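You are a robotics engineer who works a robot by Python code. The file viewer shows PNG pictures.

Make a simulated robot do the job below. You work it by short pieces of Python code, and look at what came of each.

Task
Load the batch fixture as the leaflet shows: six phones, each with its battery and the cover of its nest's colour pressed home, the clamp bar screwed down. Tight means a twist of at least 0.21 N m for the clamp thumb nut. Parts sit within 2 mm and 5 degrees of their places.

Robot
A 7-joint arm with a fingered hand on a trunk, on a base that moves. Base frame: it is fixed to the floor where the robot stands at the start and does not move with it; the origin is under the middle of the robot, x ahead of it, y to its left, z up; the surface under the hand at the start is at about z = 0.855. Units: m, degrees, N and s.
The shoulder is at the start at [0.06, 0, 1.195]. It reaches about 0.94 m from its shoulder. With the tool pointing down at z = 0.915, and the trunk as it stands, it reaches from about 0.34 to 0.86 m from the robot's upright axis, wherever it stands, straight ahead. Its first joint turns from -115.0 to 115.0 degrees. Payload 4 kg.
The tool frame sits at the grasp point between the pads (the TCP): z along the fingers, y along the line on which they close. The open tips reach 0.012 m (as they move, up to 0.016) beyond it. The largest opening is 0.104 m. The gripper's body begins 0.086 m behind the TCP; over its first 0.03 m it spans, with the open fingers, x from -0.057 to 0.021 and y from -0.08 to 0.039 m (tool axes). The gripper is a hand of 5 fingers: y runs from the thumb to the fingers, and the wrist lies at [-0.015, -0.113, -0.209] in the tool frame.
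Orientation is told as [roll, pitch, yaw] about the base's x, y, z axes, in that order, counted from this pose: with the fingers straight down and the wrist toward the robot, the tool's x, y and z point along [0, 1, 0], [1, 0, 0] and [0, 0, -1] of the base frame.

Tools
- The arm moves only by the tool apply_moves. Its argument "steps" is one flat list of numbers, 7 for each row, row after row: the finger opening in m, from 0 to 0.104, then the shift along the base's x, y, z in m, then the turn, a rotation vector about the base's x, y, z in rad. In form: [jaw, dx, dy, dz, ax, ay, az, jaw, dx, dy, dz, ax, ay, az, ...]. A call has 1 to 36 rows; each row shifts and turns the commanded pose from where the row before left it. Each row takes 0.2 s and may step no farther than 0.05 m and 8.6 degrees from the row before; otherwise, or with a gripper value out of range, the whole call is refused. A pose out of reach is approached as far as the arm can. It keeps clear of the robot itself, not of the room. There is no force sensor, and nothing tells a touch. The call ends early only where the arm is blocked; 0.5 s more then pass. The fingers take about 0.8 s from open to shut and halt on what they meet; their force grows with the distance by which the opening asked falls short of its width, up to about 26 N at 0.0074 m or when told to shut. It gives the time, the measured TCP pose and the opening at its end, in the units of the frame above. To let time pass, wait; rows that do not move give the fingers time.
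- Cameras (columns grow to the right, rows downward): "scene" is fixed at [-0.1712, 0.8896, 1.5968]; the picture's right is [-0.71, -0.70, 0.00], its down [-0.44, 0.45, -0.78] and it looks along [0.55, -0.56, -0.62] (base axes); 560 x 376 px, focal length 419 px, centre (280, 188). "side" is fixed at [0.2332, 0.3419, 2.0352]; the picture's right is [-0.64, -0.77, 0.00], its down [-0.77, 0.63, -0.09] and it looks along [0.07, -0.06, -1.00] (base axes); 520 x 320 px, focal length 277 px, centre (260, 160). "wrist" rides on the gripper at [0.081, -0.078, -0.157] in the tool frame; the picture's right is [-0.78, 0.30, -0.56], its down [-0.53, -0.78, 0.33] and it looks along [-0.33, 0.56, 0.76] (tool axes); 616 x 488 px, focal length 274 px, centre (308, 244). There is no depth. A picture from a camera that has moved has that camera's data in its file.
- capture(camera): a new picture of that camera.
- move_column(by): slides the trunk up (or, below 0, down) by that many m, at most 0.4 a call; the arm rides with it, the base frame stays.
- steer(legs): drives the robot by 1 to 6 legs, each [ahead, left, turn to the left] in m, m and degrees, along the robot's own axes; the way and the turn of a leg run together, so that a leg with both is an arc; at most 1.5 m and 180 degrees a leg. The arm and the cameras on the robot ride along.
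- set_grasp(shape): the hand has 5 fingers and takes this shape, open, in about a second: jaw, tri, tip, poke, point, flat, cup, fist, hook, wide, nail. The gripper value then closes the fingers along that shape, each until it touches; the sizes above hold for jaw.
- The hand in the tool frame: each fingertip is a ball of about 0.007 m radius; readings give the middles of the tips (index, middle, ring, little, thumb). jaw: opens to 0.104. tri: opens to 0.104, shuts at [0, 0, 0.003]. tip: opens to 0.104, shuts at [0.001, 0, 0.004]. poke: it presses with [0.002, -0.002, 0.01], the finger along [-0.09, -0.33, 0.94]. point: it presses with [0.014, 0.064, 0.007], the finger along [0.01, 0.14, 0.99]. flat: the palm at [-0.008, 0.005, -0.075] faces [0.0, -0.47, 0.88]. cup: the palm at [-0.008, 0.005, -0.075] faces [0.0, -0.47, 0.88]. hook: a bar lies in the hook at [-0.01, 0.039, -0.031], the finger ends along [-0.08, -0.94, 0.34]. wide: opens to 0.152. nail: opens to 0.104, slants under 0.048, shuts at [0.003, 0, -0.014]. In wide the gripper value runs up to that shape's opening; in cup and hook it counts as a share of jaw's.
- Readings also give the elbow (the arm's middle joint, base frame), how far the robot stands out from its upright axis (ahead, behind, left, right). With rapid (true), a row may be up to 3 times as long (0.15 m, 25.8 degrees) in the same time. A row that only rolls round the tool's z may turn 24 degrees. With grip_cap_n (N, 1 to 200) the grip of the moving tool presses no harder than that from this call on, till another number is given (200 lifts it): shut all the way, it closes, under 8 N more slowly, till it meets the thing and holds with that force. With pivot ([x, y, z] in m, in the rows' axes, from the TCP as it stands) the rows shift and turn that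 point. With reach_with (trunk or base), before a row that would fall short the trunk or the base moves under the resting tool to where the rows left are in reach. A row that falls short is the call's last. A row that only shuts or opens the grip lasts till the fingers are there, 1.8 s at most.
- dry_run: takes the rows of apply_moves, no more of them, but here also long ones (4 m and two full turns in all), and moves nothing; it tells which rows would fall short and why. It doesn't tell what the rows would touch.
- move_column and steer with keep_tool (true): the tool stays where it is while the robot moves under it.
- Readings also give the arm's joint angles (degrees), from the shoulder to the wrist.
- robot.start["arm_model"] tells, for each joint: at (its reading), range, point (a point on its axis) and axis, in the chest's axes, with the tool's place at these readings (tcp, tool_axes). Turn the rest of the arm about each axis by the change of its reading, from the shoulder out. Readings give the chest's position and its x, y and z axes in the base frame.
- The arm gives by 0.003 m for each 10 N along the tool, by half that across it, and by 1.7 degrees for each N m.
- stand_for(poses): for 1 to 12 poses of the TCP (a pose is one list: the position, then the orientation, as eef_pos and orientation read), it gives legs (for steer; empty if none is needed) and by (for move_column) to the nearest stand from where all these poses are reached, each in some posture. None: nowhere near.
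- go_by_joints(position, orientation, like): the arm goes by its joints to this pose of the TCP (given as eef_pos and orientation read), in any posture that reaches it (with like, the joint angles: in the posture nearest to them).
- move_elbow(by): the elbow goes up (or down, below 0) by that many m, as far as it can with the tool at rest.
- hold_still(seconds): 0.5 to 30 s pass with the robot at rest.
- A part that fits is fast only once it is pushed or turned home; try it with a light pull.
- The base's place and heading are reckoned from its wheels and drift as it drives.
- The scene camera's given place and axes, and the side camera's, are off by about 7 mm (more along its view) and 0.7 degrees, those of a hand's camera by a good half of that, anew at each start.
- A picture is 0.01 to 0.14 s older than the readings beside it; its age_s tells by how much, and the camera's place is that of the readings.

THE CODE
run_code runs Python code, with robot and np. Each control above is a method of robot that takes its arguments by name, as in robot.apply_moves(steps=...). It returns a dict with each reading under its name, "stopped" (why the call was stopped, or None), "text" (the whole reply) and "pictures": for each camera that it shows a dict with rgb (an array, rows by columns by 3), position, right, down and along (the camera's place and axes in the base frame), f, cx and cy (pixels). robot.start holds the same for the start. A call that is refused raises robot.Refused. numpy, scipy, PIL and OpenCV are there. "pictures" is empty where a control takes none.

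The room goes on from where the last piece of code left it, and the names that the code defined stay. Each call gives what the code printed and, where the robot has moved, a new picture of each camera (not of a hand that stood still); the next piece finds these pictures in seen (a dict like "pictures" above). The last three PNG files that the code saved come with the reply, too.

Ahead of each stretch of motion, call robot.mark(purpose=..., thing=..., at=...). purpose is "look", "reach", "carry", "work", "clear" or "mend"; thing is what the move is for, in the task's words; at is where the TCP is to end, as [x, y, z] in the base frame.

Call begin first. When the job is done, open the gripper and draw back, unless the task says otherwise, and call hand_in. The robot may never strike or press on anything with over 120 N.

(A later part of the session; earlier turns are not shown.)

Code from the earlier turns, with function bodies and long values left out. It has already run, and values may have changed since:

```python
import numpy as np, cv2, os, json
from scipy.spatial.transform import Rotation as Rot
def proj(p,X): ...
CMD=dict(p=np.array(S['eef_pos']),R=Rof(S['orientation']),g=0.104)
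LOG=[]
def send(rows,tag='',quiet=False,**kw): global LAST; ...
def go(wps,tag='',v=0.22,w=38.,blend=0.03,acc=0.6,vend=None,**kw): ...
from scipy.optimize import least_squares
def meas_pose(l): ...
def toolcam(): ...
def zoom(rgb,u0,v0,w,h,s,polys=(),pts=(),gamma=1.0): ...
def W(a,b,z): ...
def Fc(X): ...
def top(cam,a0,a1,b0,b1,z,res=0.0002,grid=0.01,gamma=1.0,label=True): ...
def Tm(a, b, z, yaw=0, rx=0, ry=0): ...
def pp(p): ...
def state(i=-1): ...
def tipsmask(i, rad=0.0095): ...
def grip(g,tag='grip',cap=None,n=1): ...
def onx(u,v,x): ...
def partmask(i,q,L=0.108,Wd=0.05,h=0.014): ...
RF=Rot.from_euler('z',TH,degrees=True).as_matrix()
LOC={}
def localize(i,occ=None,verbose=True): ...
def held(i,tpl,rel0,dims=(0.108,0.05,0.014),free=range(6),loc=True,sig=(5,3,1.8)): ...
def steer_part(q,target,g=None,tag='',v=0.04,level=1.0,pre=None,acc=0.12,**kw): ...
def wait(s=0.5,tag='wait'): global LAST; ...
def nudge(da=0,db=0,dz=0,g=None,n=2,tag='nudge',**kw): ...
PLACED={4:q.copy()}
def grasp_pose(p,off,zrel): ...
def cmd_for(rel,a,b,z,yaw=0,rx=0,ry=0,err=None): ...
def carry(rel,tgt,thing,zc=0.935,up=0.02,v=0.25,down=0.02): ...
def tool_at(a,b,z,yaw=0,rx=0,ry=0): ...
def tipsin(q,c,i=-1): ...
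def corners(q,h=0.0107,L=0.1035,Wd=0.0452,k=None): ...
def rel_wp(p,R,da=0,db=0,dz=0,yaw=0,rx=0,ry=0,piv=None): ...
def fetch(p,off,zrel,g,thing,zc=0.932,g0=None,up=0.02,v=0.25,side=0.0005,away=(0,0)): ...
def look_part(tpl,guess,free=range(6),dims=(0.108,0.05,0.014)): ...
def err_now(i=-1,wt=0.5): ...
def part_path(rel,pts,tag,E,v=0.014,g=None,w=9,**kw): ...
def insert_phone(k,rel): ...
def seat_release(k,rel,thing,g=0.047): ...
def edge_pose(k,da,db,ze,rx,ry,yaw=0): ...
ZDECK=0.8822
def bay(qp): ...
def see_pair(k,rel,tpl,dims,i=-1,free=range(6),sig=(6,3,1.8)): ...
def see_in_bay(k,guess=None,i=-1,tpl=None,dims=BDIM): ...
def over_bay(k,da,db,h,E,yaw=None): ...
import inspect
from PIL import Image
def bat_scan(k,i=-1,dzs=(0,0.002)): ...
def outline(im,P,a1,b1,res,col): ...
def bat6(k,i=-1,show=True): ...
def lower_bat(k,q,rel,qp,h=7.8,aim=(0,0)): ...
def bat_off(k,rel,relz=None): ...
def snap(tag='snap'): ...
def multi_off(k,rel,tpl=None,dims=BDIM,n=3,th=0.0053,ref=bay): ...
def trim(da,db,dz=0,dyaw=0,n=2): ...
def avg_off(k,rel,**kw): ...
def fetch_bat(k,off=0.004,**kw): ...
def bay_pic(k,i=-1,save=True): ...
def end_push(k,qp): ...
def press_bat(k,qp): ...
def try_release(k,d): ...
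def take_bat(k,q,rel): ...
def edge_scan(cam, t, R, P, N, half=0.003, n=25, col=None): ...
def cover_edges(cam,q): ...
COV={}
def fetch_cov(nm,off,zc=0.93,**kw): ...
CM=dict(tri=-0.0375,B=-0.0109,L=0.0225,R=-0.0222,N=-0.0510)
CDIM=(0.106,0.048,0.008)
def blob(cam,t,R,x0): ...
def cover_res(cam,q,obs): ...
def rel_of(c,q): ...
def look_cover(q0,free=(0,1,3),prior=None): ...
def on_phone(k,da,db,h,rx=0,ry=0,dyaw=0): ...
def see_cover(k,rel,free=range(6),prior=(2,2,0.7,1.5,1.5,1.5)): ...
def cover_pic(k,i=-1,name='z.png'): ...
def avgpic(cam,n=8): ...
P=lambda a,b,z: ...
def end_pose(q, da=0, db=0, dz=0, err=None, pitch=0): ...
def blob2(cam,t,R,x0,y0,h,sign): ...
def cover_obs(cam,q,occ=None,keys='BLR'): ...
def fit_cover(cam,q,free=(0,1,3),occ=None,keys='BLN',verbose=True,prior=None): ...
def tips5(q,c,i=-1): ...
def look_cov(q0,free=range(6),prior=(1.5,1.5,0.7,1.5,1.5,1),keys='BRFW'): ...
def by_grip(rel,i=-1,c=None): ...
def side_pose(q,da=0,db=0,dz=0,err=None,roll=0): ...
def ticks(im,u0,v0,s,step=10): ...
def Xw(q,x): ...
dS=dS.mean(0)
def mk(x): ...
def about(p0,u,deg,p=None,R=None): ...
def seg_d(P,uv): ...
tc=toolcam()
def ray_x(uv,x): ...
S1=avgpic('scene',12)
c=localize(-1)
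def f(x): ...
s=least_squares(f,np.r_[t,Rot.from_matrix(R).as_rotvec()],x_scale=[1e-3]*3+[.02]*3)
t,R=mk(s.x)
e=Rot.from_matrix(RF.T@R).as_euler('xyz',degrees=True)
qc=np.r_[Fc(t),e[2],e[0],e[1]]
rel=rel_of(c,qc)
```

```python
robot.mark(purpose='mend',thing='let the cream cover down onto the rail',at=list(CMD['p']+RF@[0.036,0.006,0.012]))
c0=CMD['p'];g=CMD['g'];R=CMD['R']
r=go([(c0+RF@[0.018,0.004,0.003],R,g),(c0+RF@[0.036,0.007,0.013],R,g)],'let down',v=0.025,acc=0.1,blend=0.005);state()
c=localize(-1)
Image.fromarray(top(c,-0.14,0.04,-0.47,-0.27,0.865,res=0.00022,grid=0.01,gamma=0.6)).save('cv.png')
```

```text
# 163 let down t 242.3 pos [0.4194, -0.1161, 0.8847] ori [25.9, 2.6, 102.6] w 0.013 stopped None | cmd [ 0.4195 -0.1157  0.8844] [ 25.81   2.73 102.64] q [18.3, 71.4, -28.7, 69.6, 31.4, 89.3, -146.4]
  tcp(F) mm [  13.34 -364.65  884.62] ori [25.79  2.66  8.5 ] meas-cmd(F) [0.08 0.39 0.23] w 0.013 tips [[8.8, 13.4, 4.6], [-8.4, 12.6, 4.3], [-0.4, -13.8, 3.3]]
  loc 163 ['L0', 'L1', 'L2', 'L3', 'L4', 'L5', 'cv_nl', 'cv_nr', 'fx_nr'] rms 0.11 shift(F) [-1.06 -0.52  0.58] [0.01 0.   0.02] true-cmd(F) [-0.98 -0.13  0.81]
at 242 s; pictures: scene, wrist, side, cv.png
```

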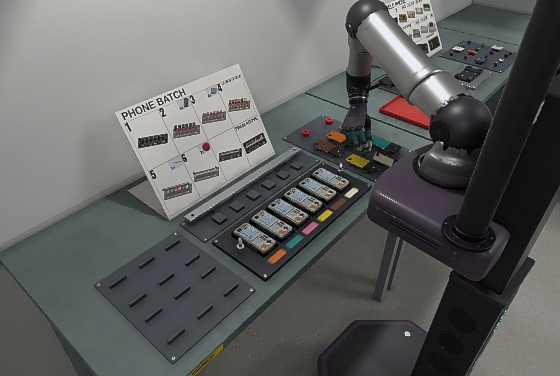

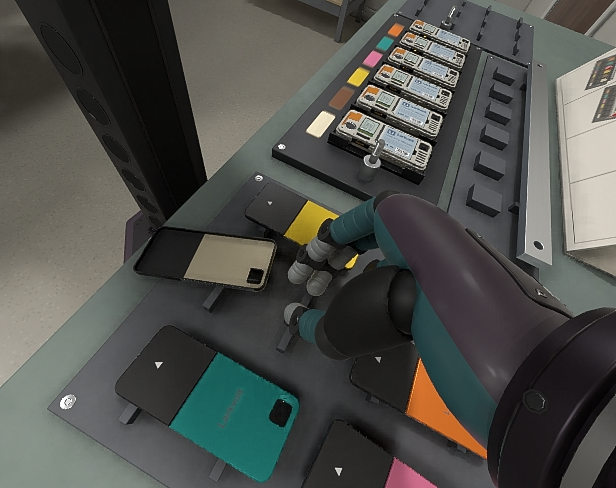

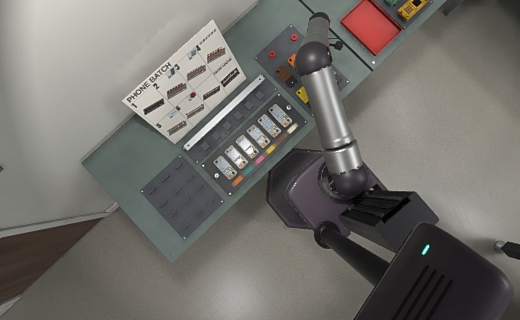

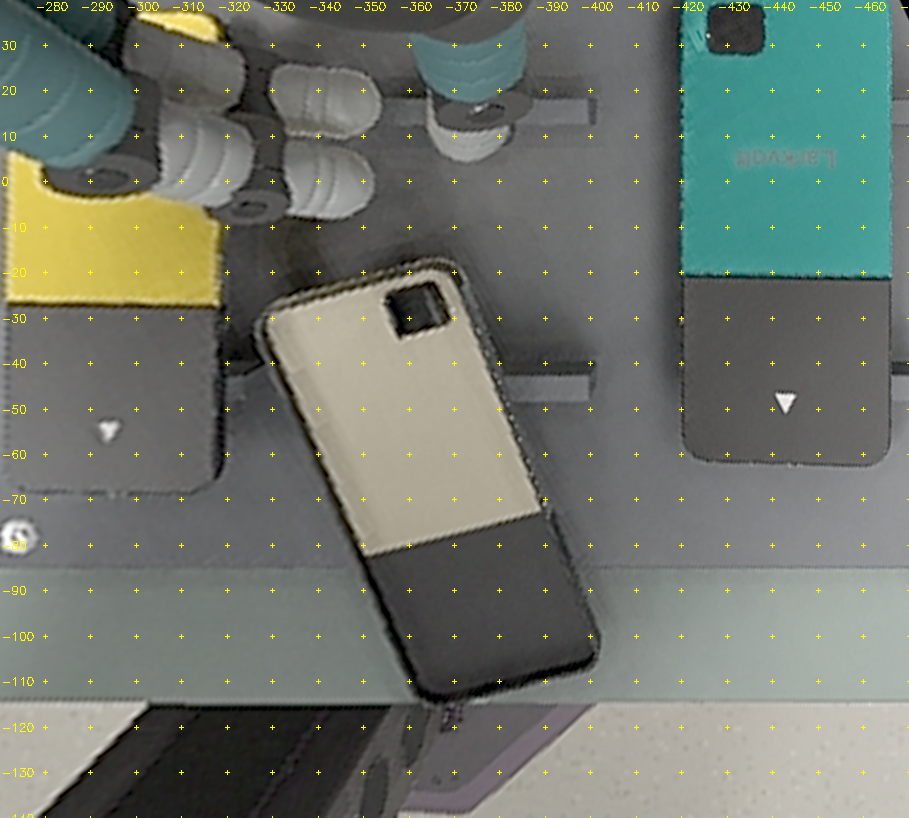

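```python
for nm in COV: COV[nm][2]=0.8719
COV['brown'][:2]=[0.1153,-0.3001];COV['yellow'][:2]=[-0.0147,-0.2998];COV['teal'][:2]=[-0.0091,-0.4423];COV['orange'][:2]=[0.1153,-0.3749];COV['pink'][:4]=[0.1129,-0.4451,0.8719,-4.85]
def reach_cov(nm,off,first=(),zc=0.905,g=0.050,err=(-0.0004,0.0003,0.0005),v=0.2):
    t,R=side_pose(COV[nm],off,0.0002,-0.0002,roll=1.1,err=np.array(err))
    robot.mark(purpose='reach',thing=nm+' cover',at=list(t))
    c0=first[-1][0] if first else CMD['p'];u=(t-c0)*[1,1,0];u/=np.linalg.norm(u)
    wps=list(first)+[(np.r_[(t-u*0.012)[:2],zc],R,g),(t+[0,0,0.018],R,g),(t,R,g)]
    r=go(wps,'at '+nm+' cover',v=v,blend=0.015,acc=0.3,vend=0.15);state()
    return see_on_tray(nm)
def see_on_tray(nm,q0=None):
    q0=COV[nm] if q0 is None else q0
    c=localize(-1,partmask(-1,q0,*CDIM));q=fit_cover(c,q0,free=(0,1,3),occ=tipsmask(-1),keys='BLNW');rel=rel_of(c,q)
    q6=fit_cover(c,q,free=(0,1,2,3),occ=tipsmask(-1),keys='BLNW',verbose=False)
    t0,Rr=meas_pose(LOG[-1]);tq,Rq=Tm(*q)
    nom=np.array([[8.7,0,4.1],[-8.7,0,4.1],[0,0,3.0]])*1e-3;nom[:,1]=LOG[-1]['tips'][[0,1,4],1]
    dep=[(Rq.T@(c['t']+c['R']@x-tq)*1e3).round(1).tolist() for x in nom]
    print('  rel',(rel[0]*1e3).round(2),'free z %.2f'%(q6[2]*1e3),'nominal tips',dep);return q,rel,c,np.array(dep)
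c0=CMD['p']
q,rel,c,dep=reach_cov('brown',0.006,first=[(c0+RF@[0.015,0.008,0.022],CMD['R'],0.02)],zc=0.91)
```

```text
# 164 at brown cover t 244.9 pos [0.5222, -0.0435, 0.8714] ori [0.3, -1.1, 94.1] w 0.0497 stopped None | cmd [ 0.5231 -0.0434  0.8712] [ 0.   -1.1  94.07] q [19.5, 66.1, -19.1, 75.0, 49.4, 75.8, -153.6]
  tcp(F) mm [ 120.95 -299.91  871.36] ori [ 0.23 -1.07 -0.04] meas-cmd(F) [-0.75  0.29  0.16] w 0.0497 tips [[8.8, 32.6, 4.4], [-8.2, 31.9, 4.6], [0.3, -33.2, 3.0]]
  loc 164 ['L5', 'fx_fr', 'fx_nr'] rms 0.25 shift(F) [-0.59  0.72  0.43] [0.04 0.01 0.  ] true-cmd(F) [-1.34  1.01  0.6 ]
  cover a 115.58 b -300.60 z 871.90 yaw -1.28 rx 0.00 ry 0.00 | {'t': [-0.41, -0.06], 'W': [-2.46, -0.78]} {'B': (20, -0.25, 0.86), 'L': (6, 0.3, 0.33), 'N': (11, 0.14, 0.56)}
code139:7: RuntimeWarning: invalid value encountered in divide
  f=(g-bg)@(ctr-bg)/((ctr-bg)**2).sum();n,lab=cv2.connectedComponents((f>0.5).astype(np.uint8));w=lab==lab[len(g)//2,len(g)//2]
  rel [ 4.78 -1.41 -0.11] free z 873.88 nominal tips [[-4.7, 34.0, -3.5], [12.7, 33.7, -3.6], [5.5, -31.6, -3.8]]
at 245 s; pictures: scene, wrist, side
```

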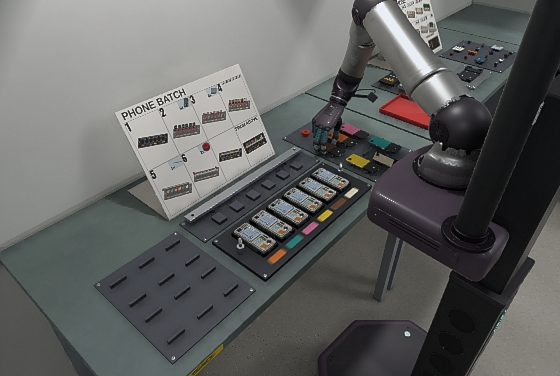

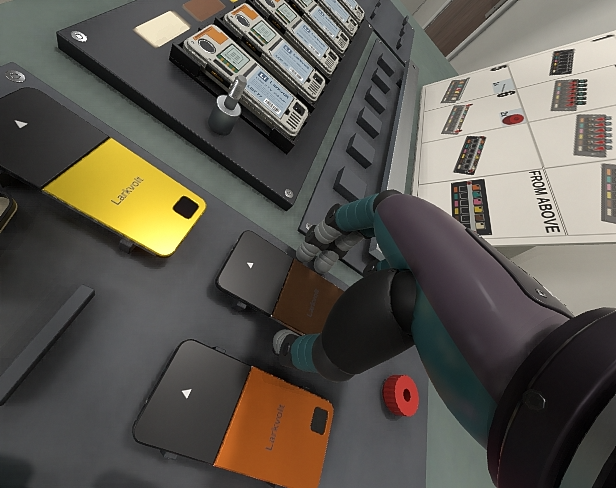

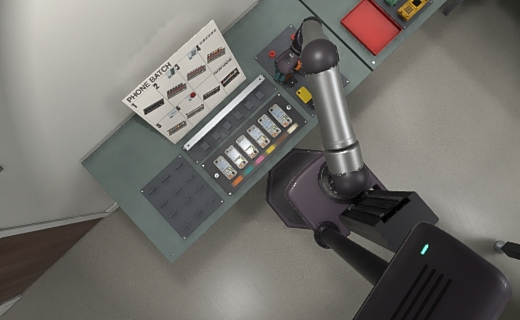

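```python
def snapavg(n=6):
    p=avgpic('wrist',n);l=dict(LOG[-1]);l['pic']=p;l['tag']='snap';LOG.append(l);return len(LOG)-1
i=snapavg();c=localize(-1)
Image.fromarray(top(c,0.055,0.17,-0.34,-0.26,0.8719,res=0.000125,grid=0.01,gamma=0.55)).save('cv.png')
for nm in('yellow','orange'):
    fit_cover(c,COV[nm],free=(0,1,3),keys='BLFW',occ=tipsmask(-1));fit_cover(c,COV[nm],free=(0,1,2,3),keys='BLFW',occ=tipsmask(-1))
fit_cover(c,COV['brown'],free=(0,1,3),keys='BLN',occ=tipsmask(-1))
```

```text
loc 165 ['L5', 'fx_fr', 'fx_nr'] rms 0.25 shift(F) [-0.59  0.72  0.44] [0.04 0.01 0.  ] true-cmd(F) [-1.34  1.01  0.6 ]
  cover a -14.56 b -299.65 z 871.90 yaw -1.09 rx 0.00 ry 0.00 | {'t': [-0.34, 0.23], 'W': [-0.43, 0.52]} {'B': (20, -0.18, 0.05), 'L': (26, -0.02, 0.05), 'F': (12, -0.4, 0.1)}
  cover a -15.04 b -298.65 z 870.35 yaw -1.02 rx 0.00 ry 0.00 | {'t': [-0.8, 0.05], 'W': [-0.09, 0.38]} {'B': (20, 0.01, 0.05), 'L': (26, -0.02, 0.04), 'F': (12, 0.03, 0.08)}
  cover a 115.00 b -375.19 z 871.90 yaw -0.09 rx 0.00 ry 0.00 | {'t': [0.08, 0.01], 'W': [-0.01, 0.12]} {'B': (20, 0.02, 0.1), 'L': (26, -0.04, 0.17), 'F': (12, 0.01, 0.11)}
  cover a 115.07 b -375.17 z 871.78 yaw -0.09 rx 0.00 ry 0.00 | {'t': [0.06, 0.01], 'W': [0.01, 0.11]} {'B': (20, 0.04, 0.1), 'L': (26, -0.04, 0.17), 'F': (12, 0.04, 0.11)}
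  cover a 115.54 b -300.43 z 871.90 yaw -0.95 rx 0.00 ry 0.00 | {'t': [-0.39, -0.02]} {'B': (20, -0.35, 0.96), 'L': (7, 0.17, 0.32), 'N': (10, 0.15, 0.52)}
at 245 s; pictures: cv.png
```

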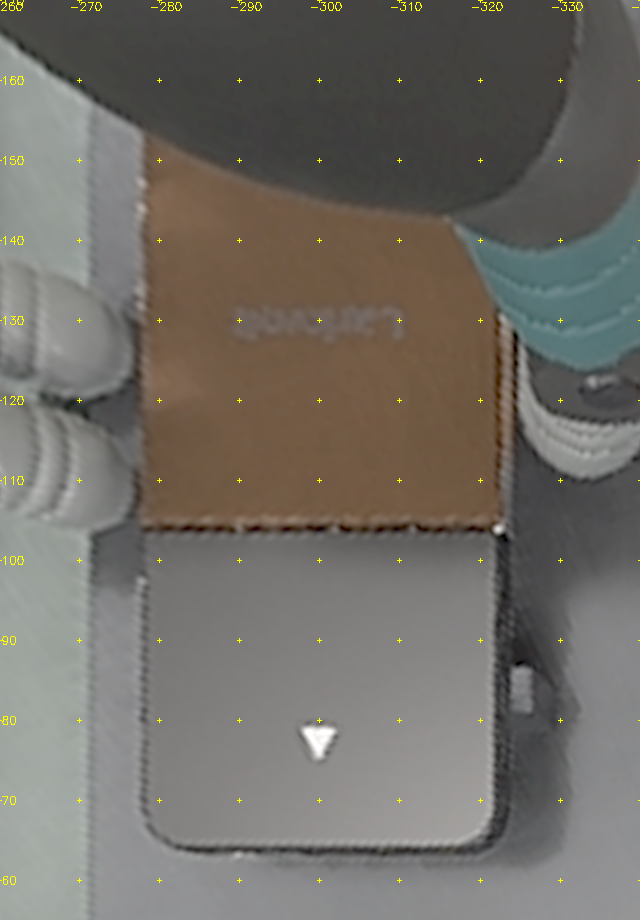

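```python
src=inspect.getsource(cover_obs).replace("        f=((im-inn)*dv)","        if nm=='B':\n            ch=im-im.mean(2,keepdims=True);i2=ch[:,:6].mean(1,keepdims=True);d2=ch[:,-6:].mean(1,keepdims=True)-i2\n            if np.median(np.linalg.norm(d2,axis=2))>0.2: im,inn,dv=ch,i2,d2\n        f=((im-inn)*dv)").replace("    if 'W' in keys:\n","    uw=proj(cam,t+np.array([[CM['wa']+sx*0.007,CM['wb']+sy*0.007,0] for sx in(-1,1) for sy in(-1,1)])@R.T)\n    if 'W' in keys and (occ is None or not occ[np.clip(uw[:,1],0,487).astype(int),np.clip(uw[:,0],0,615).astype(int)].any()):\n")
exec(src)
fit_cover(c,COV['brown'],free=(0,1,3),keys='BLNW',occ=tipsmask(-1))
GC=0.034
def grip_cov(nm,cap=6):
    grip(GC,'grip cover',cap=cap);snapavg(4)
    q,rel,c,dep=see_on_tray(nm);ok=0.038<LOG[-1]['w']<0.047 and abs(dep[:,1]).min()>26
    print('  ok' if ok else '  NOT OK');return q,rel,c,dep,ok
q,rel,c,dep,ok=grip_cov('brown')
```

```text
cover a 114.91 b -300.24 z 871.90 yaw -0.54 rx 0.00 ry 0.00 | {'t': [0.26, 0.06]} {'B': (20, 0.31, 0.25), 'L': (6, -0.19, 0.25), 'N': (11, -0.53, 0.26)}
# 166 grip cover t 246.1 pos [0.5222, -0.0434, 0.8714] ori [0.3, -1.1, 94.1] w 0.0408 stopped None | cmd [ 0.5231 -0.0434  0.8712] [ 0.   -1.1  94.07] q [19.5, 66.1, -19.1, 75.1, 49.4, 75.8, -153.7]
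  tcp(F) mm [ 120.91 -299.81  871.42] ori [ 0.22 -1.07 -0.03] meas-cmd(F) [-0.79  0.39  0.22] w 0.0408 tips [[8.1, 27.7, 4.2], [-7.9, 28.8, 3.3], [0.4, -27.7, 3.3]]
  loc 167 ['L5', 'fx_fr', 'fx_nr'] rms 0.25 shift(F) [-0.61  0.75  0.37] [0.04 0.   0.01] true-cmd(F) [-1.39  1.15  0.59]
  cover a 115.19 b -299.52 z 871.90 yaw -0.29 rx 0.00 ry 0.00 | {'t': [0.05, 0.01]} {'B': (18, 0.33, 0.29), 'L': (4, -0.05, 0.36), 'N': (11, -0.36, 0.18)}
  rel [ 5.12 -0.46 -0.1 ] free z 869.10 nominal tips [[-3.7, 28.2, -3.6], [13.7, 29.4, -3.7], [5.2, -27.1, -3.6]]
  ok
at 246 s; pictures: scene, wrist, side
```

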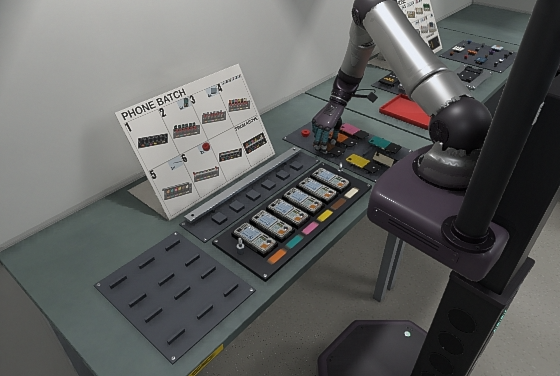

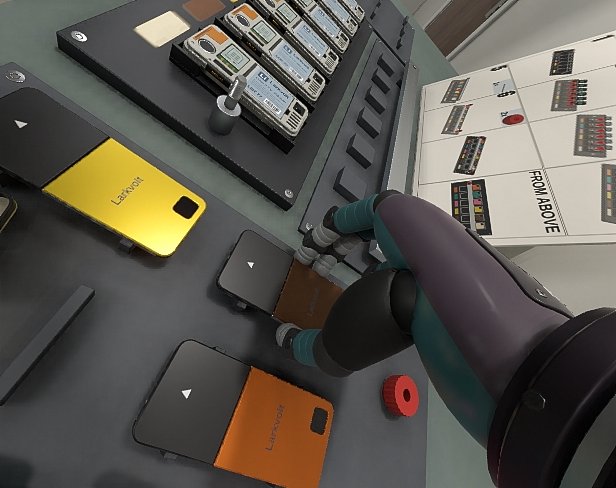

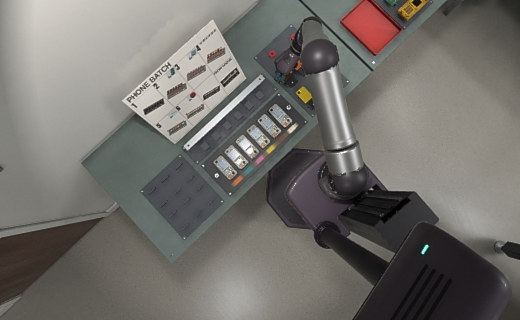

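```python
def slip(i0,i1,rel,show=None):
    # how the held cover has shifted in the picture (px) at the triangle, the colour boundary and the near corners
    tc=toolcam();out=[]
    A=LOG[i0]['pic']['rgb'].astype(np.float32);B=LOG[i1]['pic']['rgb'].astype(np.float32)
    for i,rgb in((i0,A),(i1,B)):
        cc=dict(tc);cc['rgb']=rgb.astype(np.uint8);x,_=blob2(cc,rel[0],rel[1],CM['tri'],0,0.005,1);out.append(proj(tc,rel[0]+rel[1]@x))
    print('  triangle px',np.round(out,2).tolist(),'shift',(out[1]-out[0]).round(2))
    if show: Image.fromarray(np.hstack([zoom(LOG[i]['pic']['rgb'],195,215,145,150,6,gamma=0.55) for i in(i0,i1)])).save(show)
    return out[1]-out[0]
i0=len(LOG)-1
robot.mark(purpose='carry',thing='brown cover',at=list(W(0.016,-0.096,0.893)))
nudge(0,0,3.5,n=2,tag='lift');state();i1=snapavg(3);slip(i0,i1,rel)
wait(1.5);state();i2=snapavg(3);slip(i0,i2,rel,'z.png')
```

```text
# 168 lift t 247.2 pos [0.5229, -0.0438, 0.8751] ori [0.3, -1.1, 94.1] w 0.0405 stopped None | cmd [ 0.5231 -0.0434  0.8747] [ 0.   -1.1  94.07] q [19.5, 65.8, -19.1, 75.1, 49.2, 76.1, -153.4]
  tcp(F) mm [ 121.44 -300.43  874.92] ori [ 0.26 -1.08  0.06] meas-cmd(F) [-0.26 -0.23  0.22] w 0.0405 tips [[8.1, 27.7, 4.2], [-7.9, 28.8, 3.3], [0.4, -27.7, 3.3]]
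  triangle px [[250.83, 264.39], [251.09, 264.04]] shift [ 0.27 -0.35]
# 170 wait t 248.7 pos [0.5229, -0.0436, 0.8751] ori [0.3, -1.1, 94.1] w 0.0405 stopped None | cmd [ 0.5231 -0.0434  0.8747] [ 0.   -1.1  94.07] q [19.5, 65.8, -19.1, 75.1, 49.2, 76.1, -153.4]
  tcp(F) mm [ 121.48 -300.27  874.92] ori [ 0.27 -1.08  0.06] meas-cmd(F) [-0.22 -0.07  0.22] w 0.0405 tips [[8.1, 27.7, 4.2], [-7.9, 28.8, 3.3], [0.4, -27.7, 3.3]]
  triangle px [[250.83, 264.39], [251.09, 264.06]] shift [ 0.26 -0.33]
at 249 s; pictures: scene, wrist, side, z.png
```

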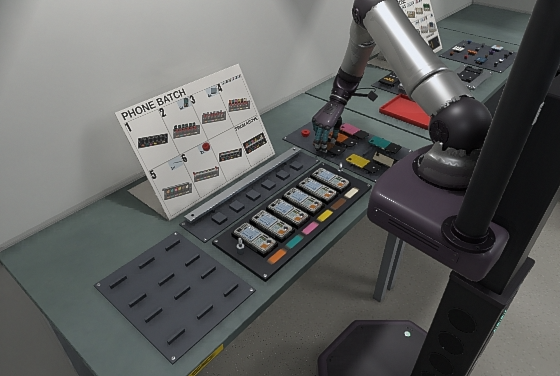

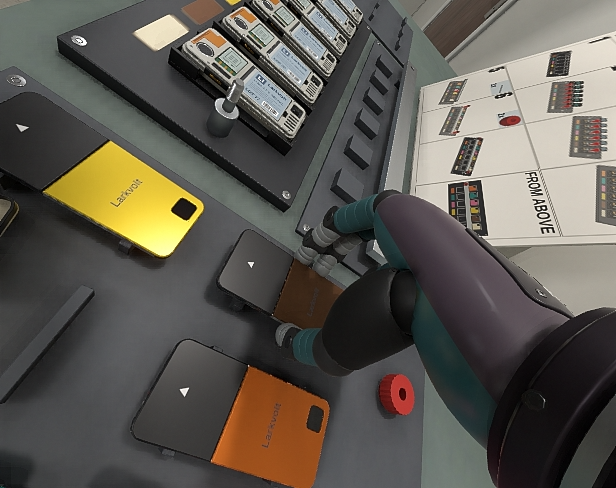

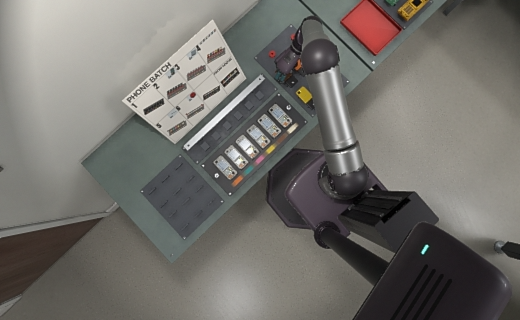

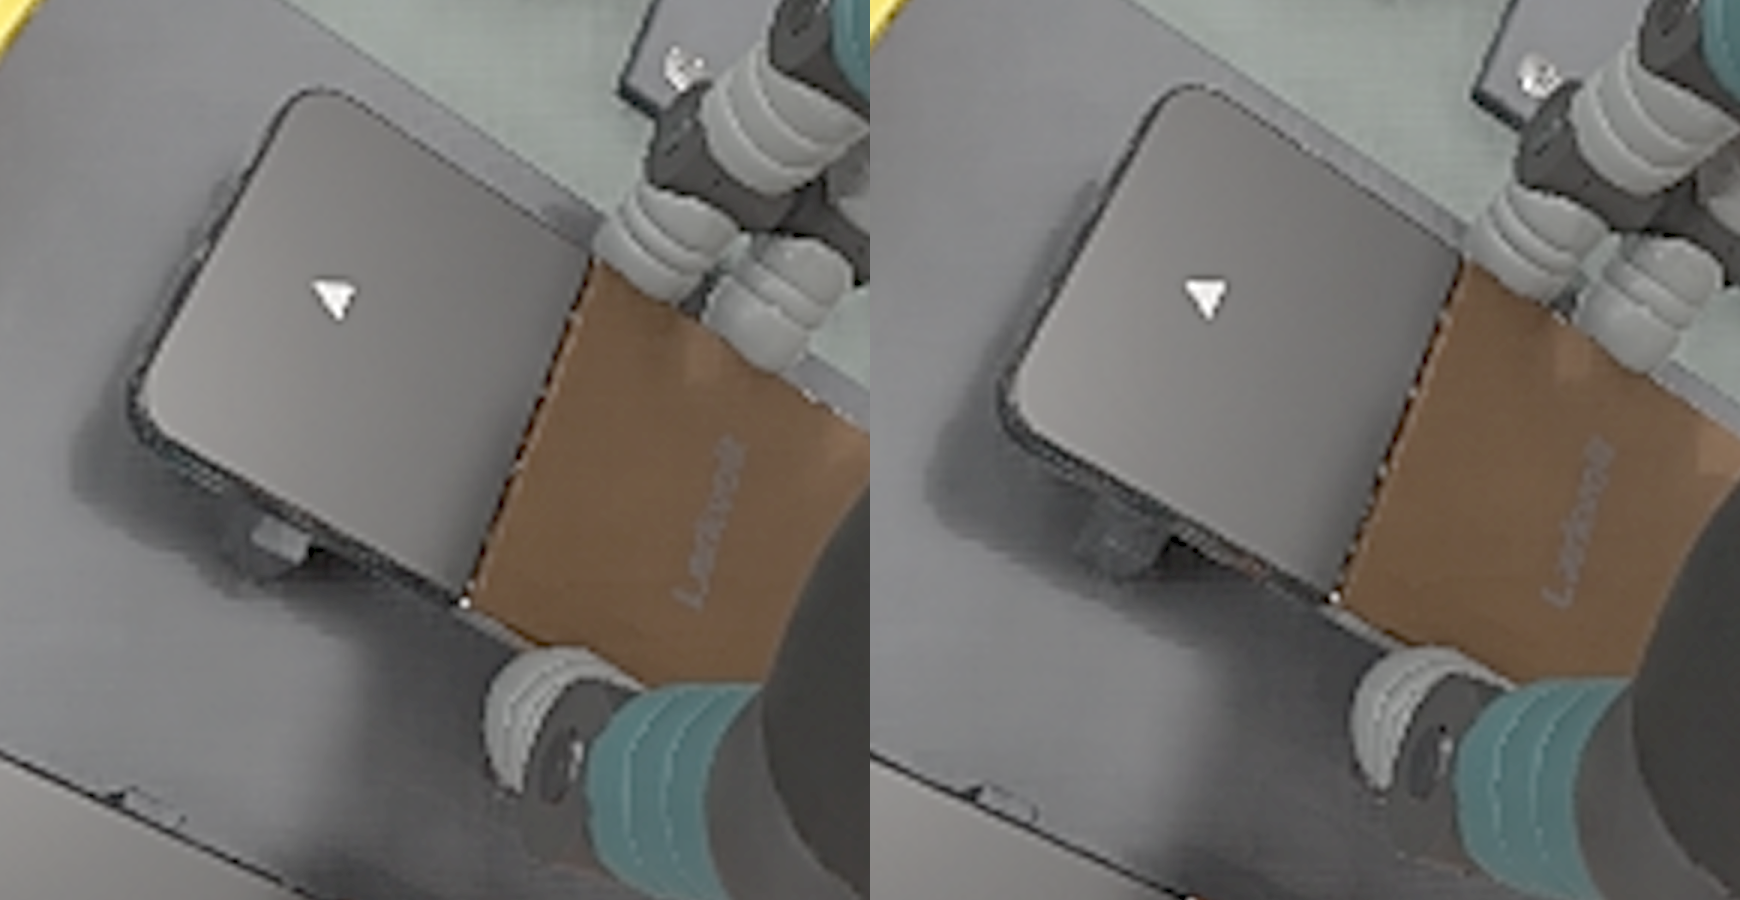

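```python
def see_cover(k,rel,i0=None,prior=(1.5,1.5,0.5,1.0,1.0,1.0)):
    snapavg(4);g=by_grip(rel);c=localize(-1,partmask(-1,g,*CDIM));g=by_grip(rel,c=c)
    q=fit_cover(c,g,free=range(6),occ=tipsmask(-1),keys='BLNW',prior=prior);p=PLACED[k]
    o=lambda x:(((x[:3]-[p[0],p[1],ZDECK])*1e3).round(2),(x[3:]-[p[3],0,0]).round(2))
    print('  by grip: off',*o(g),'| seen: off',*o(q))
    if i0 is not None: slip(i0,len(LOG)-1,rel)
    return q,rel_of(c,q),c,g
k=4;i0=i2
r=carry(rel,on_phone(k,1.3,-1.3,8.5,3.0,1.3),'brown cover',zc=0.93,up=0.02,v=0.2,down=0.018)
assert LOG[-1]['w']>0.037
q,rel2,c,g=see_cover(k,rel,i0)
_=cover_pic(k)
```

```text
# 172 over brown cover t 252.6 pos [0.4017, 0.1507, 0.8919] ori [1.4, -4.5, 94.3] w 0.0405 stopped None | cmd [0.4044 0.1519 0.8909] [ 1.51 -4.12 94.35] q [5.7, 49.5, -11.6, 114.3, 61.7, 56.3, -162.3]
  tcp(F) mm [ 14.95 -97.05 891.12] ori [ 1.39 -4.49  0.17] meas-cmd(F) [-2.19 -0.02  0.23] w 0.0405 tips [[8.1, 27.7, 4.2], [-7.9, 28.8, 3.3], [0.4, -27.7, 3.3]]
  loc 173 ['L0', 'L1', 'L2', 'L3', 'L4', 'L5'] rms 0.03 shift(F) [ 0.87  1.08 -0.39] [-0.   -0.01 -0.01] true-cmd(F) [-1.32  1.07 -0.17]
  cover a 11.05 b -94.51 z 888.81 yaw 0.58 rx 3.91 ry 1.28 | {'t': [0.04, -0.0]} {'B': (17, 0.09, 0.22), 'L': (4, 0.02, 0.25), 'N': (9, 0.32, 1.12)}
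  by grip: off [ 0.38 -0.52  8.72] [-0.13  3.37  1.17] | seen: off [0.72 1.43 6.61] [0.47 3.91 1.28]
  triangle px [[251.09, 264.06], [250.82, 263.84]] shift [-0.27 -0.21]
at 253 s; pictures: scene, wrist, side, z.png
```

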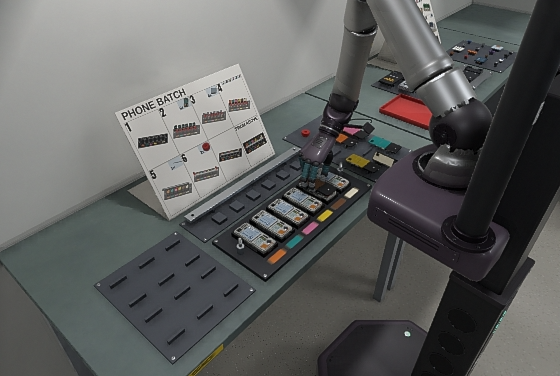

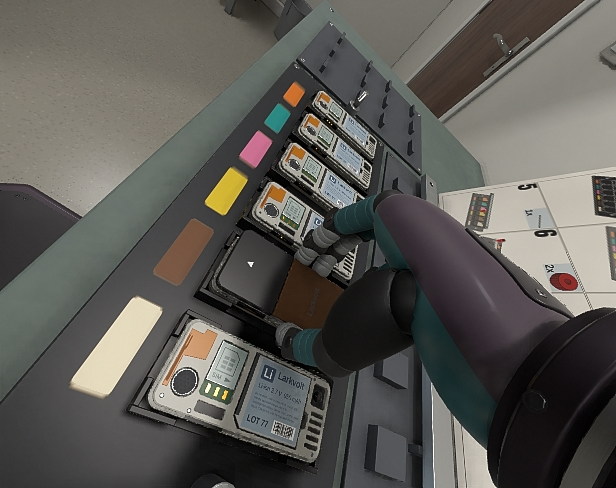

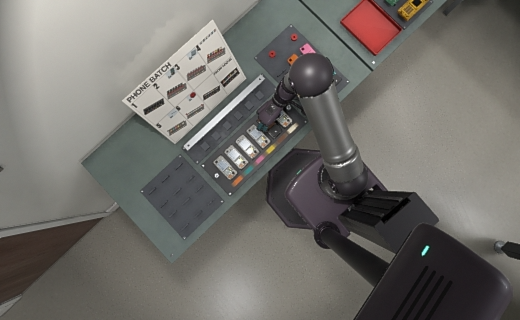

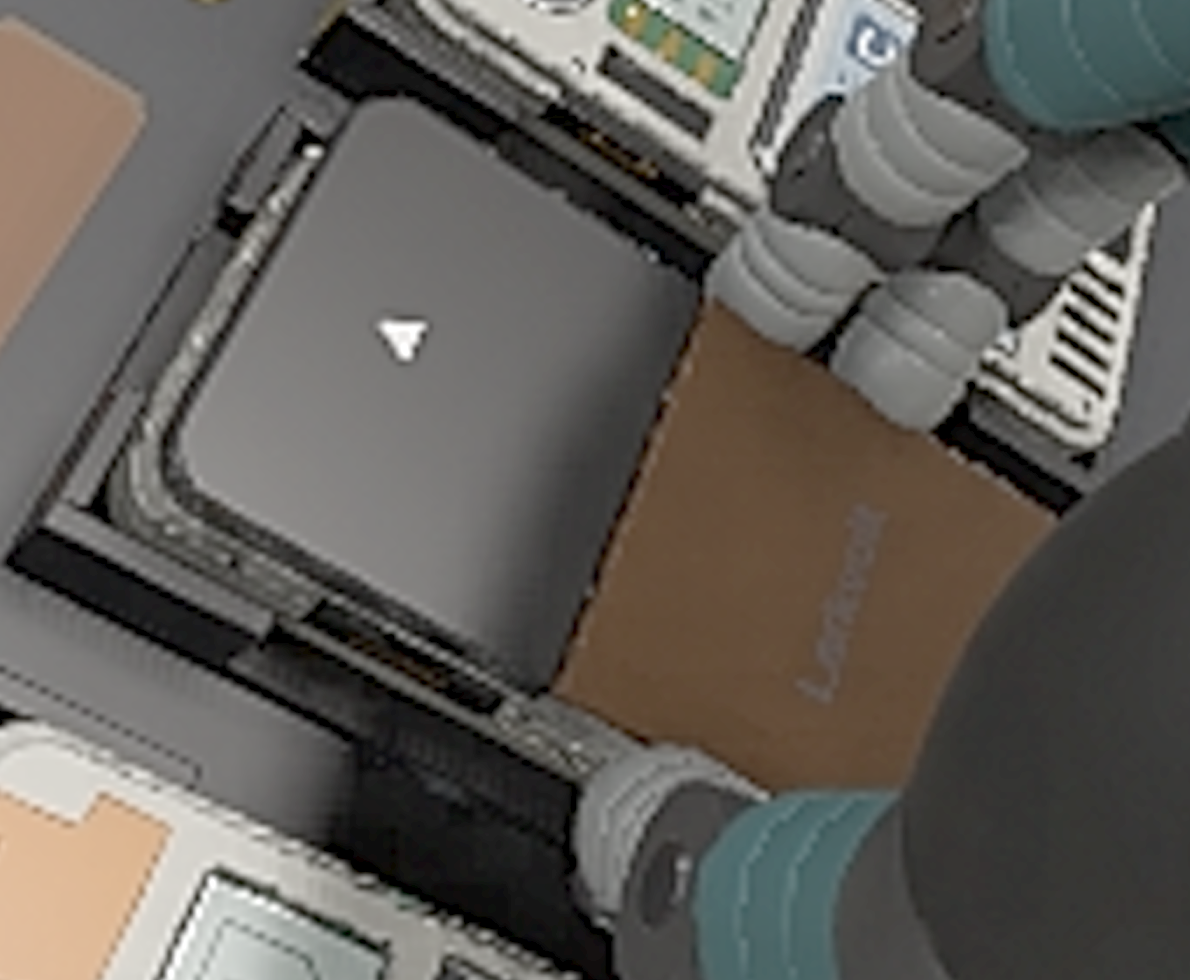

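```python
def err_mix(w=0.6):
    i=max(LOC);return w*((LOC[i]['t']-LOG[i]['cmd_p'])@RF)+(1-w)*np.array([-0.0005,0.0005,0.0003])
E=err_mix();print(E*1e3)
part_path(rel,[on_phone(k,1.6,-1.7,7.0,3.0,1.3),on_phone(k,1.6,-1.7,4.2,3.0,1.3)],'land cover',E)
q,rel2,c,g=see_cover(k,rel,i0)
_=cover_pic(k)
```

```text
[-0.9918  0.8397  0.0198]
# 174 land cover t 253.6 pos [0.4053, 0.1504, 0.8877] ori [1.6, -4.5, 94.2] w 0.0405 stopped None | cmd [0.4053 0.151  0.8862] [ 1.51 -4.12 94.35] q [5.9, 50.4, -11.4, 113.6, 61.8, 56.2, -162.4]
  tcp(F) mm [ 18.4  -98.57 887.45] ori [ 1.49 -4.5   0.12] meas-cmd(F) [ 0.36 -0.59  1.27] w 0.0405 tips [[8.1, 27.7, 4.2], [-7.9, 28.8, 3.3], [0.4, -27.7, 3.3]]
  loc 175 ['L0', 'L1', 'L2', 'L3', 'L4', 'L5'] rms 0.04 shift(F) [-0.26  1.43 -0.95] [-0.01 -0.01  0.03] true-cmd(F) [0.11 0.84 0.31]
  cover a 10.86 b -99.77 z 890.78 yaw -0.11 rx 3.14 ry 1.49 | {'t': [1.14, 0.0]} {'B': (17, 0.04, 0.18), 'L': (4, -0.04, 0.2), 'N': (12, 0.04, 0.55)}
  by grip: off [ 2.7  -1.68  4.49] [-0.13  3.37  1.27] | seen: off [ 0.52 -3.83  8.58] [-0.22  3.14  1.49]
  triangle px [[251.09, 264.06], [250.85, 263.83]] shift [-0.24 -0.23]
at 254 s; pictures: scene, wrist, side, z.png
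```

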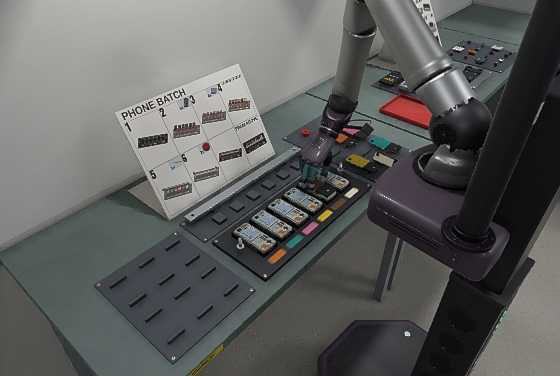

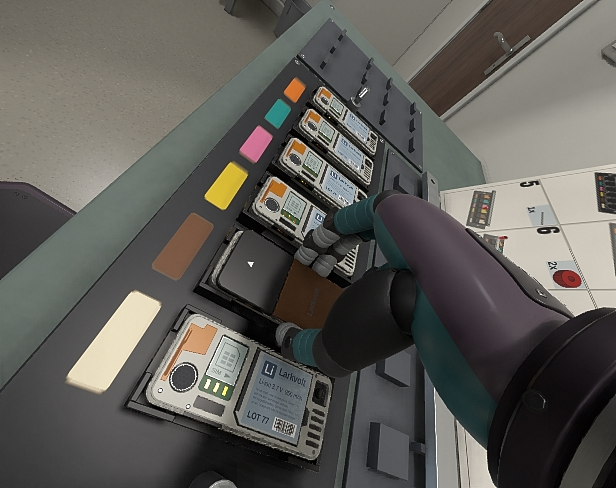

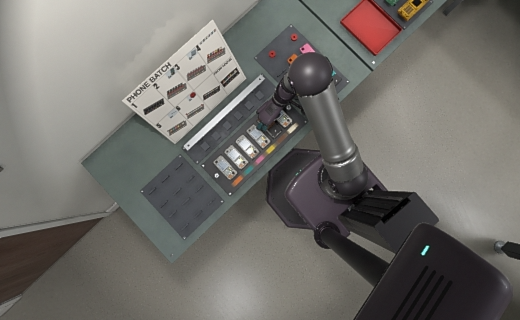

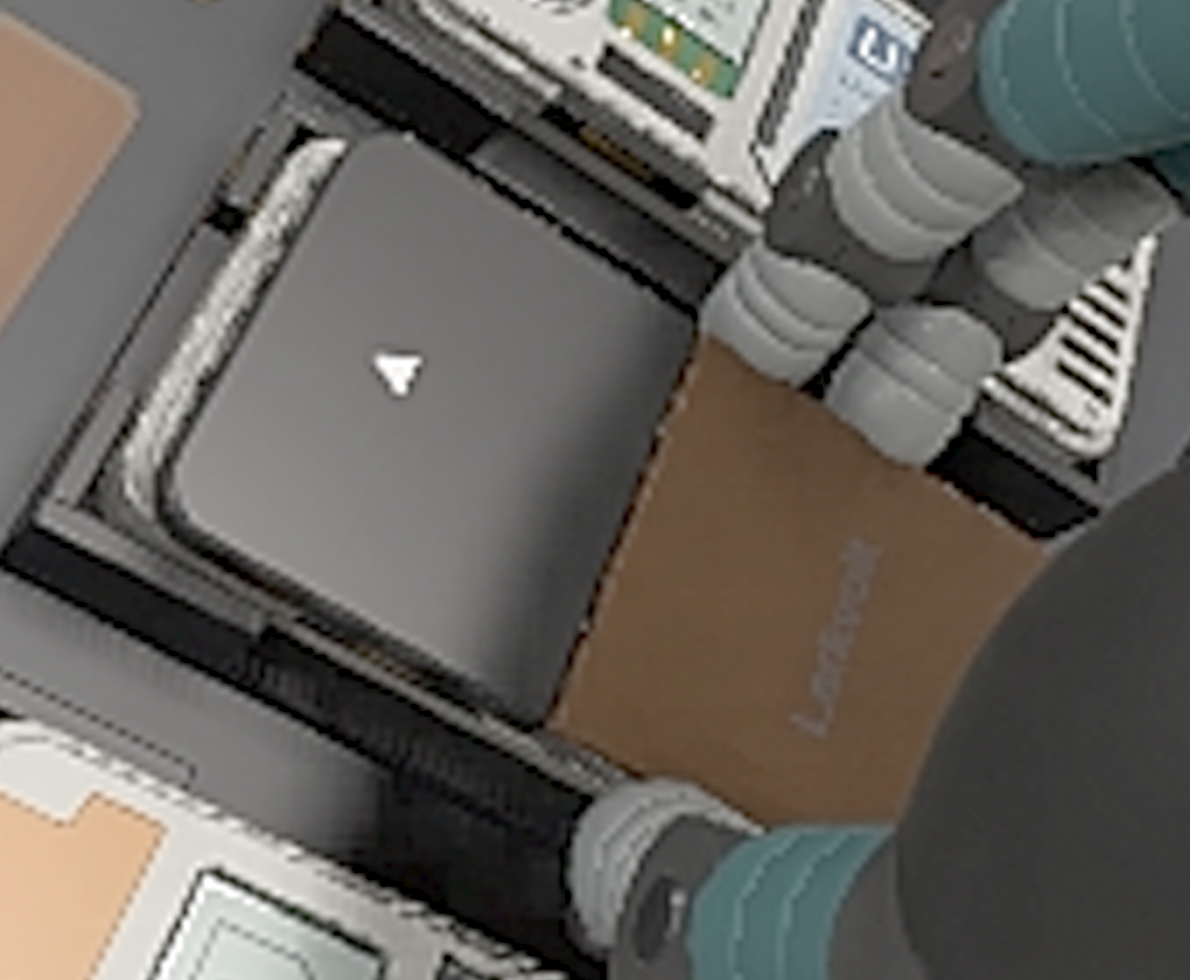

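```python
E=np.array([-0.0003,0.0008,0.0003])
part_path(rel,[on_phone(k,-0.7,-1.7,4.4,3.0,1.3),on_phone(k,-0.7,0.8,4.4,3.0,1.3)],'slide cover',E,v=0.01)
q,rel2,c,g=see_cover(k,rel,i0);im1=cover_pic(k,name=None)
part_path(rel,[on_phone(k,-0.6,0.7,3.2,0.8,0.4),on_phone(k,-0.4,0.5,2.4,0,0)],'level cover',E,v=0.008,w=6)
q,rel2,c,g=see_cover(k,rel,i0);im2=cover_pic(k,name=None)
Image.fromarray(np.hstack([im1[:,:900],im2[:,:900]])).save('z.png')
```

```text
# 176 slide cover t 254.9 pos [0.401, 0.1536, 0.8871] ori [1.5, -4.3, 94.1] w 0.0405 stopped None | cmd [0.4021 0.1533 0.8861] [ 1.51 -4.12 94.35] q [5.9, 50.1, -11.1, 114.4, 62.2, 55.6, -162.9]
  tcp(F) mm [ 14.73 -95.63 886.74] ori [ 1.42 -4.31  0.07] meas-cmd(F) [-0.31 -0.19  0.64] w 0.0405 tips [[8.1, 27.7, 4.2], [-7.9, 28.8, 3.3], [0.4, -27.7, 3.3]]
  loc 177 ['L0', 'L1', 'L2', 'L3', 'L4', 'L5'] rms 0.08 shift(F) [-0.36  0.88 -0.06] [0.06 0.   0.06] true-cmd(F) [-0.67  0.69  0.58]
  cover a 9.78 b -93.05 z 884.60 yaw 0.89 rx 3.61 ry 1.57 | {'t': [0.02, -0.0]} {'B': (18, 0.01, 0.22), 'L': (4, -0.01, 0.16), 'N': (12, 0.05, 0.86)}
  by grip: off [-1.08  0.71  4.67] [-0.16  3.25  1.21] | seen: off [-0.56  2.89  2.4 ] [0.78 3.61 1.57]
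  triangle px [[251.09, 264.06], [251.07, 263.97]] shift [-0.01 -0.08]
# 178 level cover t 256.2 pos [0.4027, 0.152, 0.8828] ori [0.1, -1.2, 94.4] w 0.0405 stopped None | cmd [0.4025 0.153  0.8842] [ 0.22 -1.11 94.45] q [3.9, 49.0, -11.8, 116.1, 63.8, 52.2, -164.1]
  tcp(F) mm [ 15.51 -96.39 883.15] ori [ 0.02 -1.21  0.28] meas-cmd(F) [ 0.17 -0.65 -1.04] w 0.0405 tips [[8.1, 27.7, 4.2], [-7.9, 28.8, 3.3], [0.4, -27.7, 3.3]]
  loc 179 ['L0', 'L1', 'L2', 'L3', 'L4', 'L5'] rms 0.04 shift(F) [-0.71  0.43  0.83] [ 0.03  0.01 -0.07] true-cmd(F) [-0.54 -0.22 -0.21]
  cover a 10.16 b -93.68 z 881.77 yaw 1.44 rx 2.20 ry -0.44 | {'t': [0.15, -0.01]} {'B': (17, 0.04, 0.19), 'L': (3, -0.02, 0.2), 'N': (10, -0.02, 0.13)}
  by grip: off [-0.65 -0.5   1.87] [-0.17  0.13 -0.2 ] | seen: off [-0.17  2.27 -0.43] [ 1.33  2.2  -0.44]
  triangle px [[251.09, 264.06], [251.14, 263.76]] shift [ 0.06 -0.29]
at 256 s; pictures: scene, wrist, side, z.png
```

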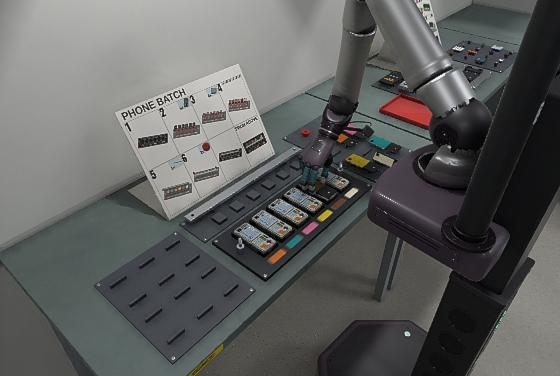

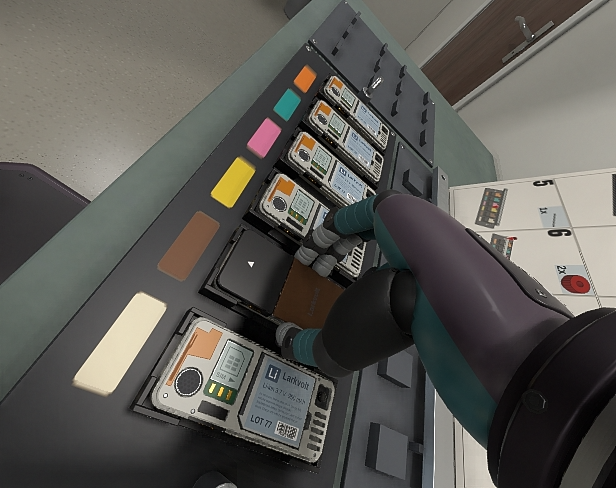

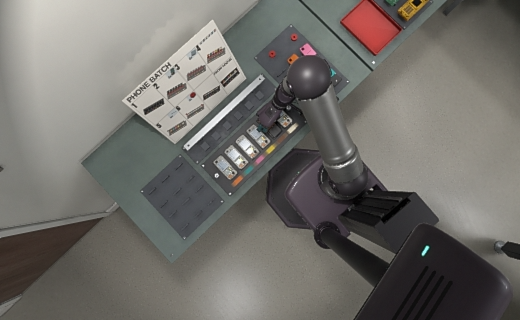

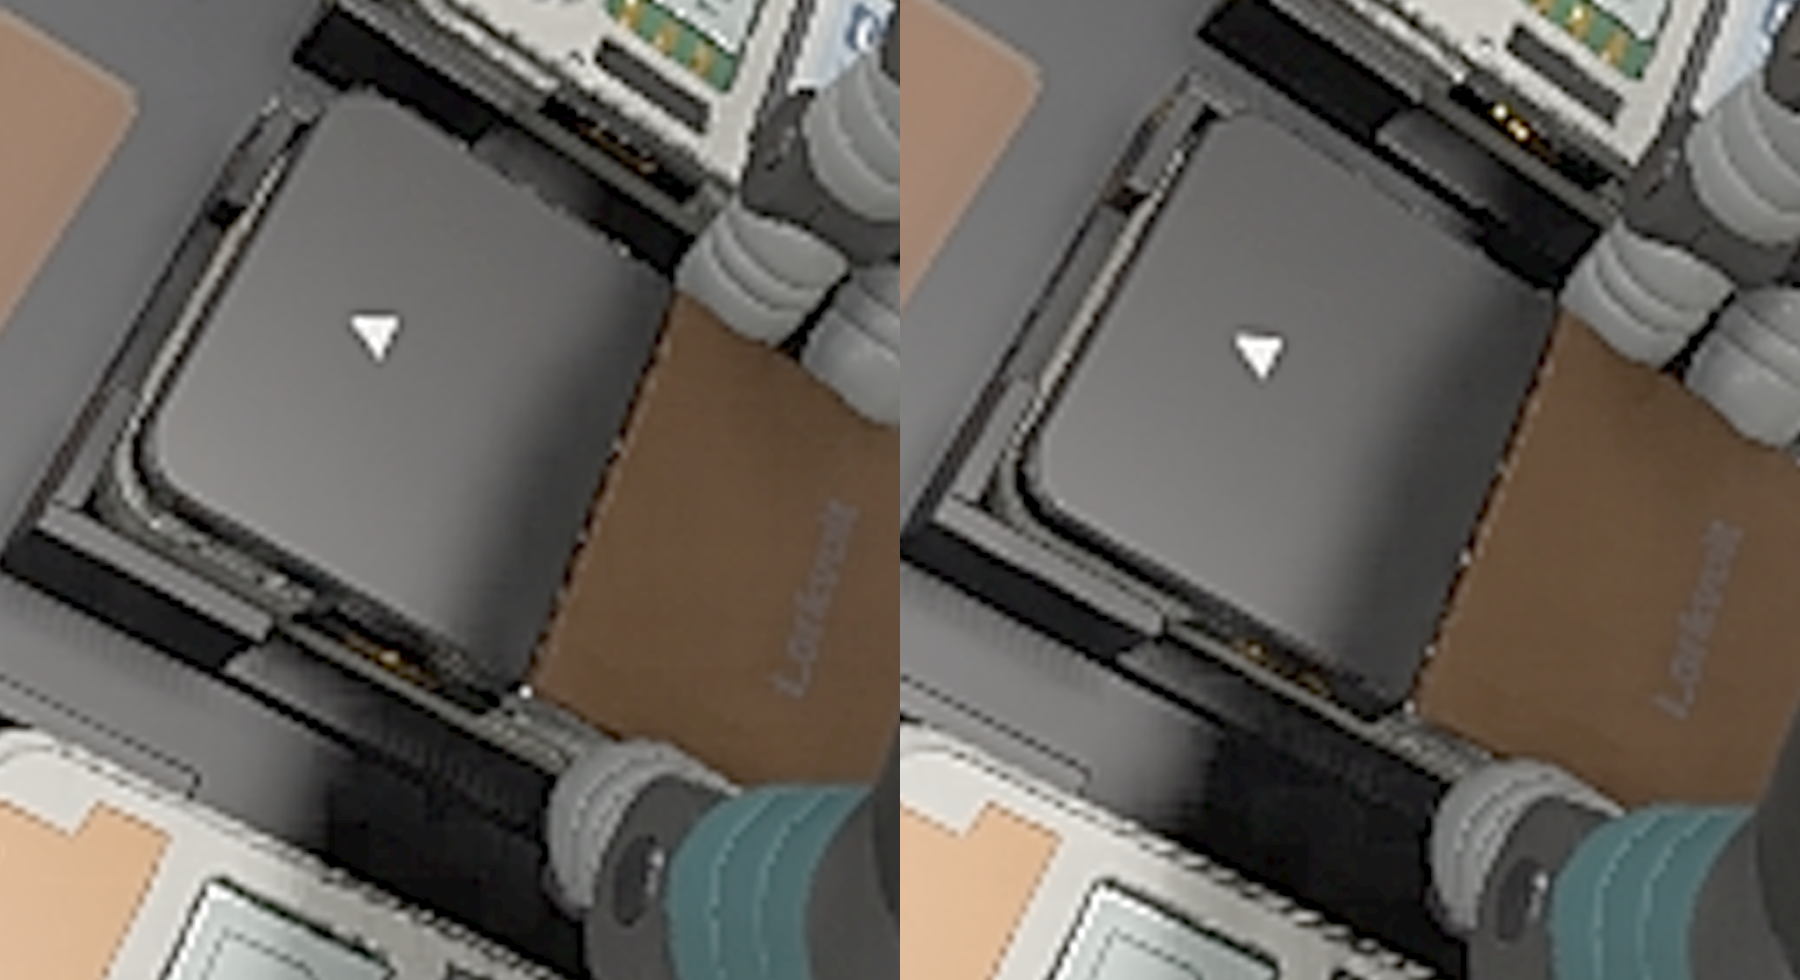

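```python
robot.mark(purpose='clear',thing='brown cover',at=list(CMD['p']))
grip(0.049,'release cover');i=snapavg(4)
slip(i0,i,rel)
c=localize(-1,partmask(-1,g,*CDIM));p=PLACED[k]
def tri_at(c,k,h):
    # where the white triangle lies if the cover's top is h above the deck (offset from its nominal place, mm)
    p=PLACED[k];t,R=Tm(p[0],p[1],ZDECK+h*1e-3,p[3]);x,_=blob2(c,t,R,CM['tri'],0,0.006,1);return ((x[:2]-[CM['tri'],0])*1e3).round(2)
print([tri_at(c,k,h) for h in(1,2,3,4)])
_=cover_pic(k)
```

```text
# 180 release cover t 257.7 pos [0.4029, 0.1518, 0.883] ori [0.1, -1.2, 94.4] w 0.0489 stopped None | cmd [0.4025 0.153  0.8842] [ 0.22 -1.11 94.45] q [3.9, 49.0, -11.8, 116.0, 63.8, 52.2, -164.0]
  tcp(F) mm [ 15.65 -96.6  883.4 ] ori [ 0.01 -1.21  0.29] meas-cmd(F) [ 0.31 -0.86 -0.79] w 0.0489 tips [[9.2, 31.3, 4.0], [-8.1, 32.0, 3.9], [0.5, -31.8, 3.8]]
  triangle px [[251.09, 264.06], [250.47, 263.97]] shift [-0.62 -0.09]
  loc 181 ['L0', 'L1', 'L2', 'L3', 'L4', 'L5'] rms 0.03 shift(F) [-0.7   0.38  0.81] [ 0.02  0.01 -0.06] true-cmd(F) [-0.39 -0.47  0.02]
[array([-0.53, -0.02]), array([-0.76, -0.54]), array([-0.99, -1.03]), array([-1.26, -1.57])]
at 258 s; pictures: scene, wrist, side, z.png
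```

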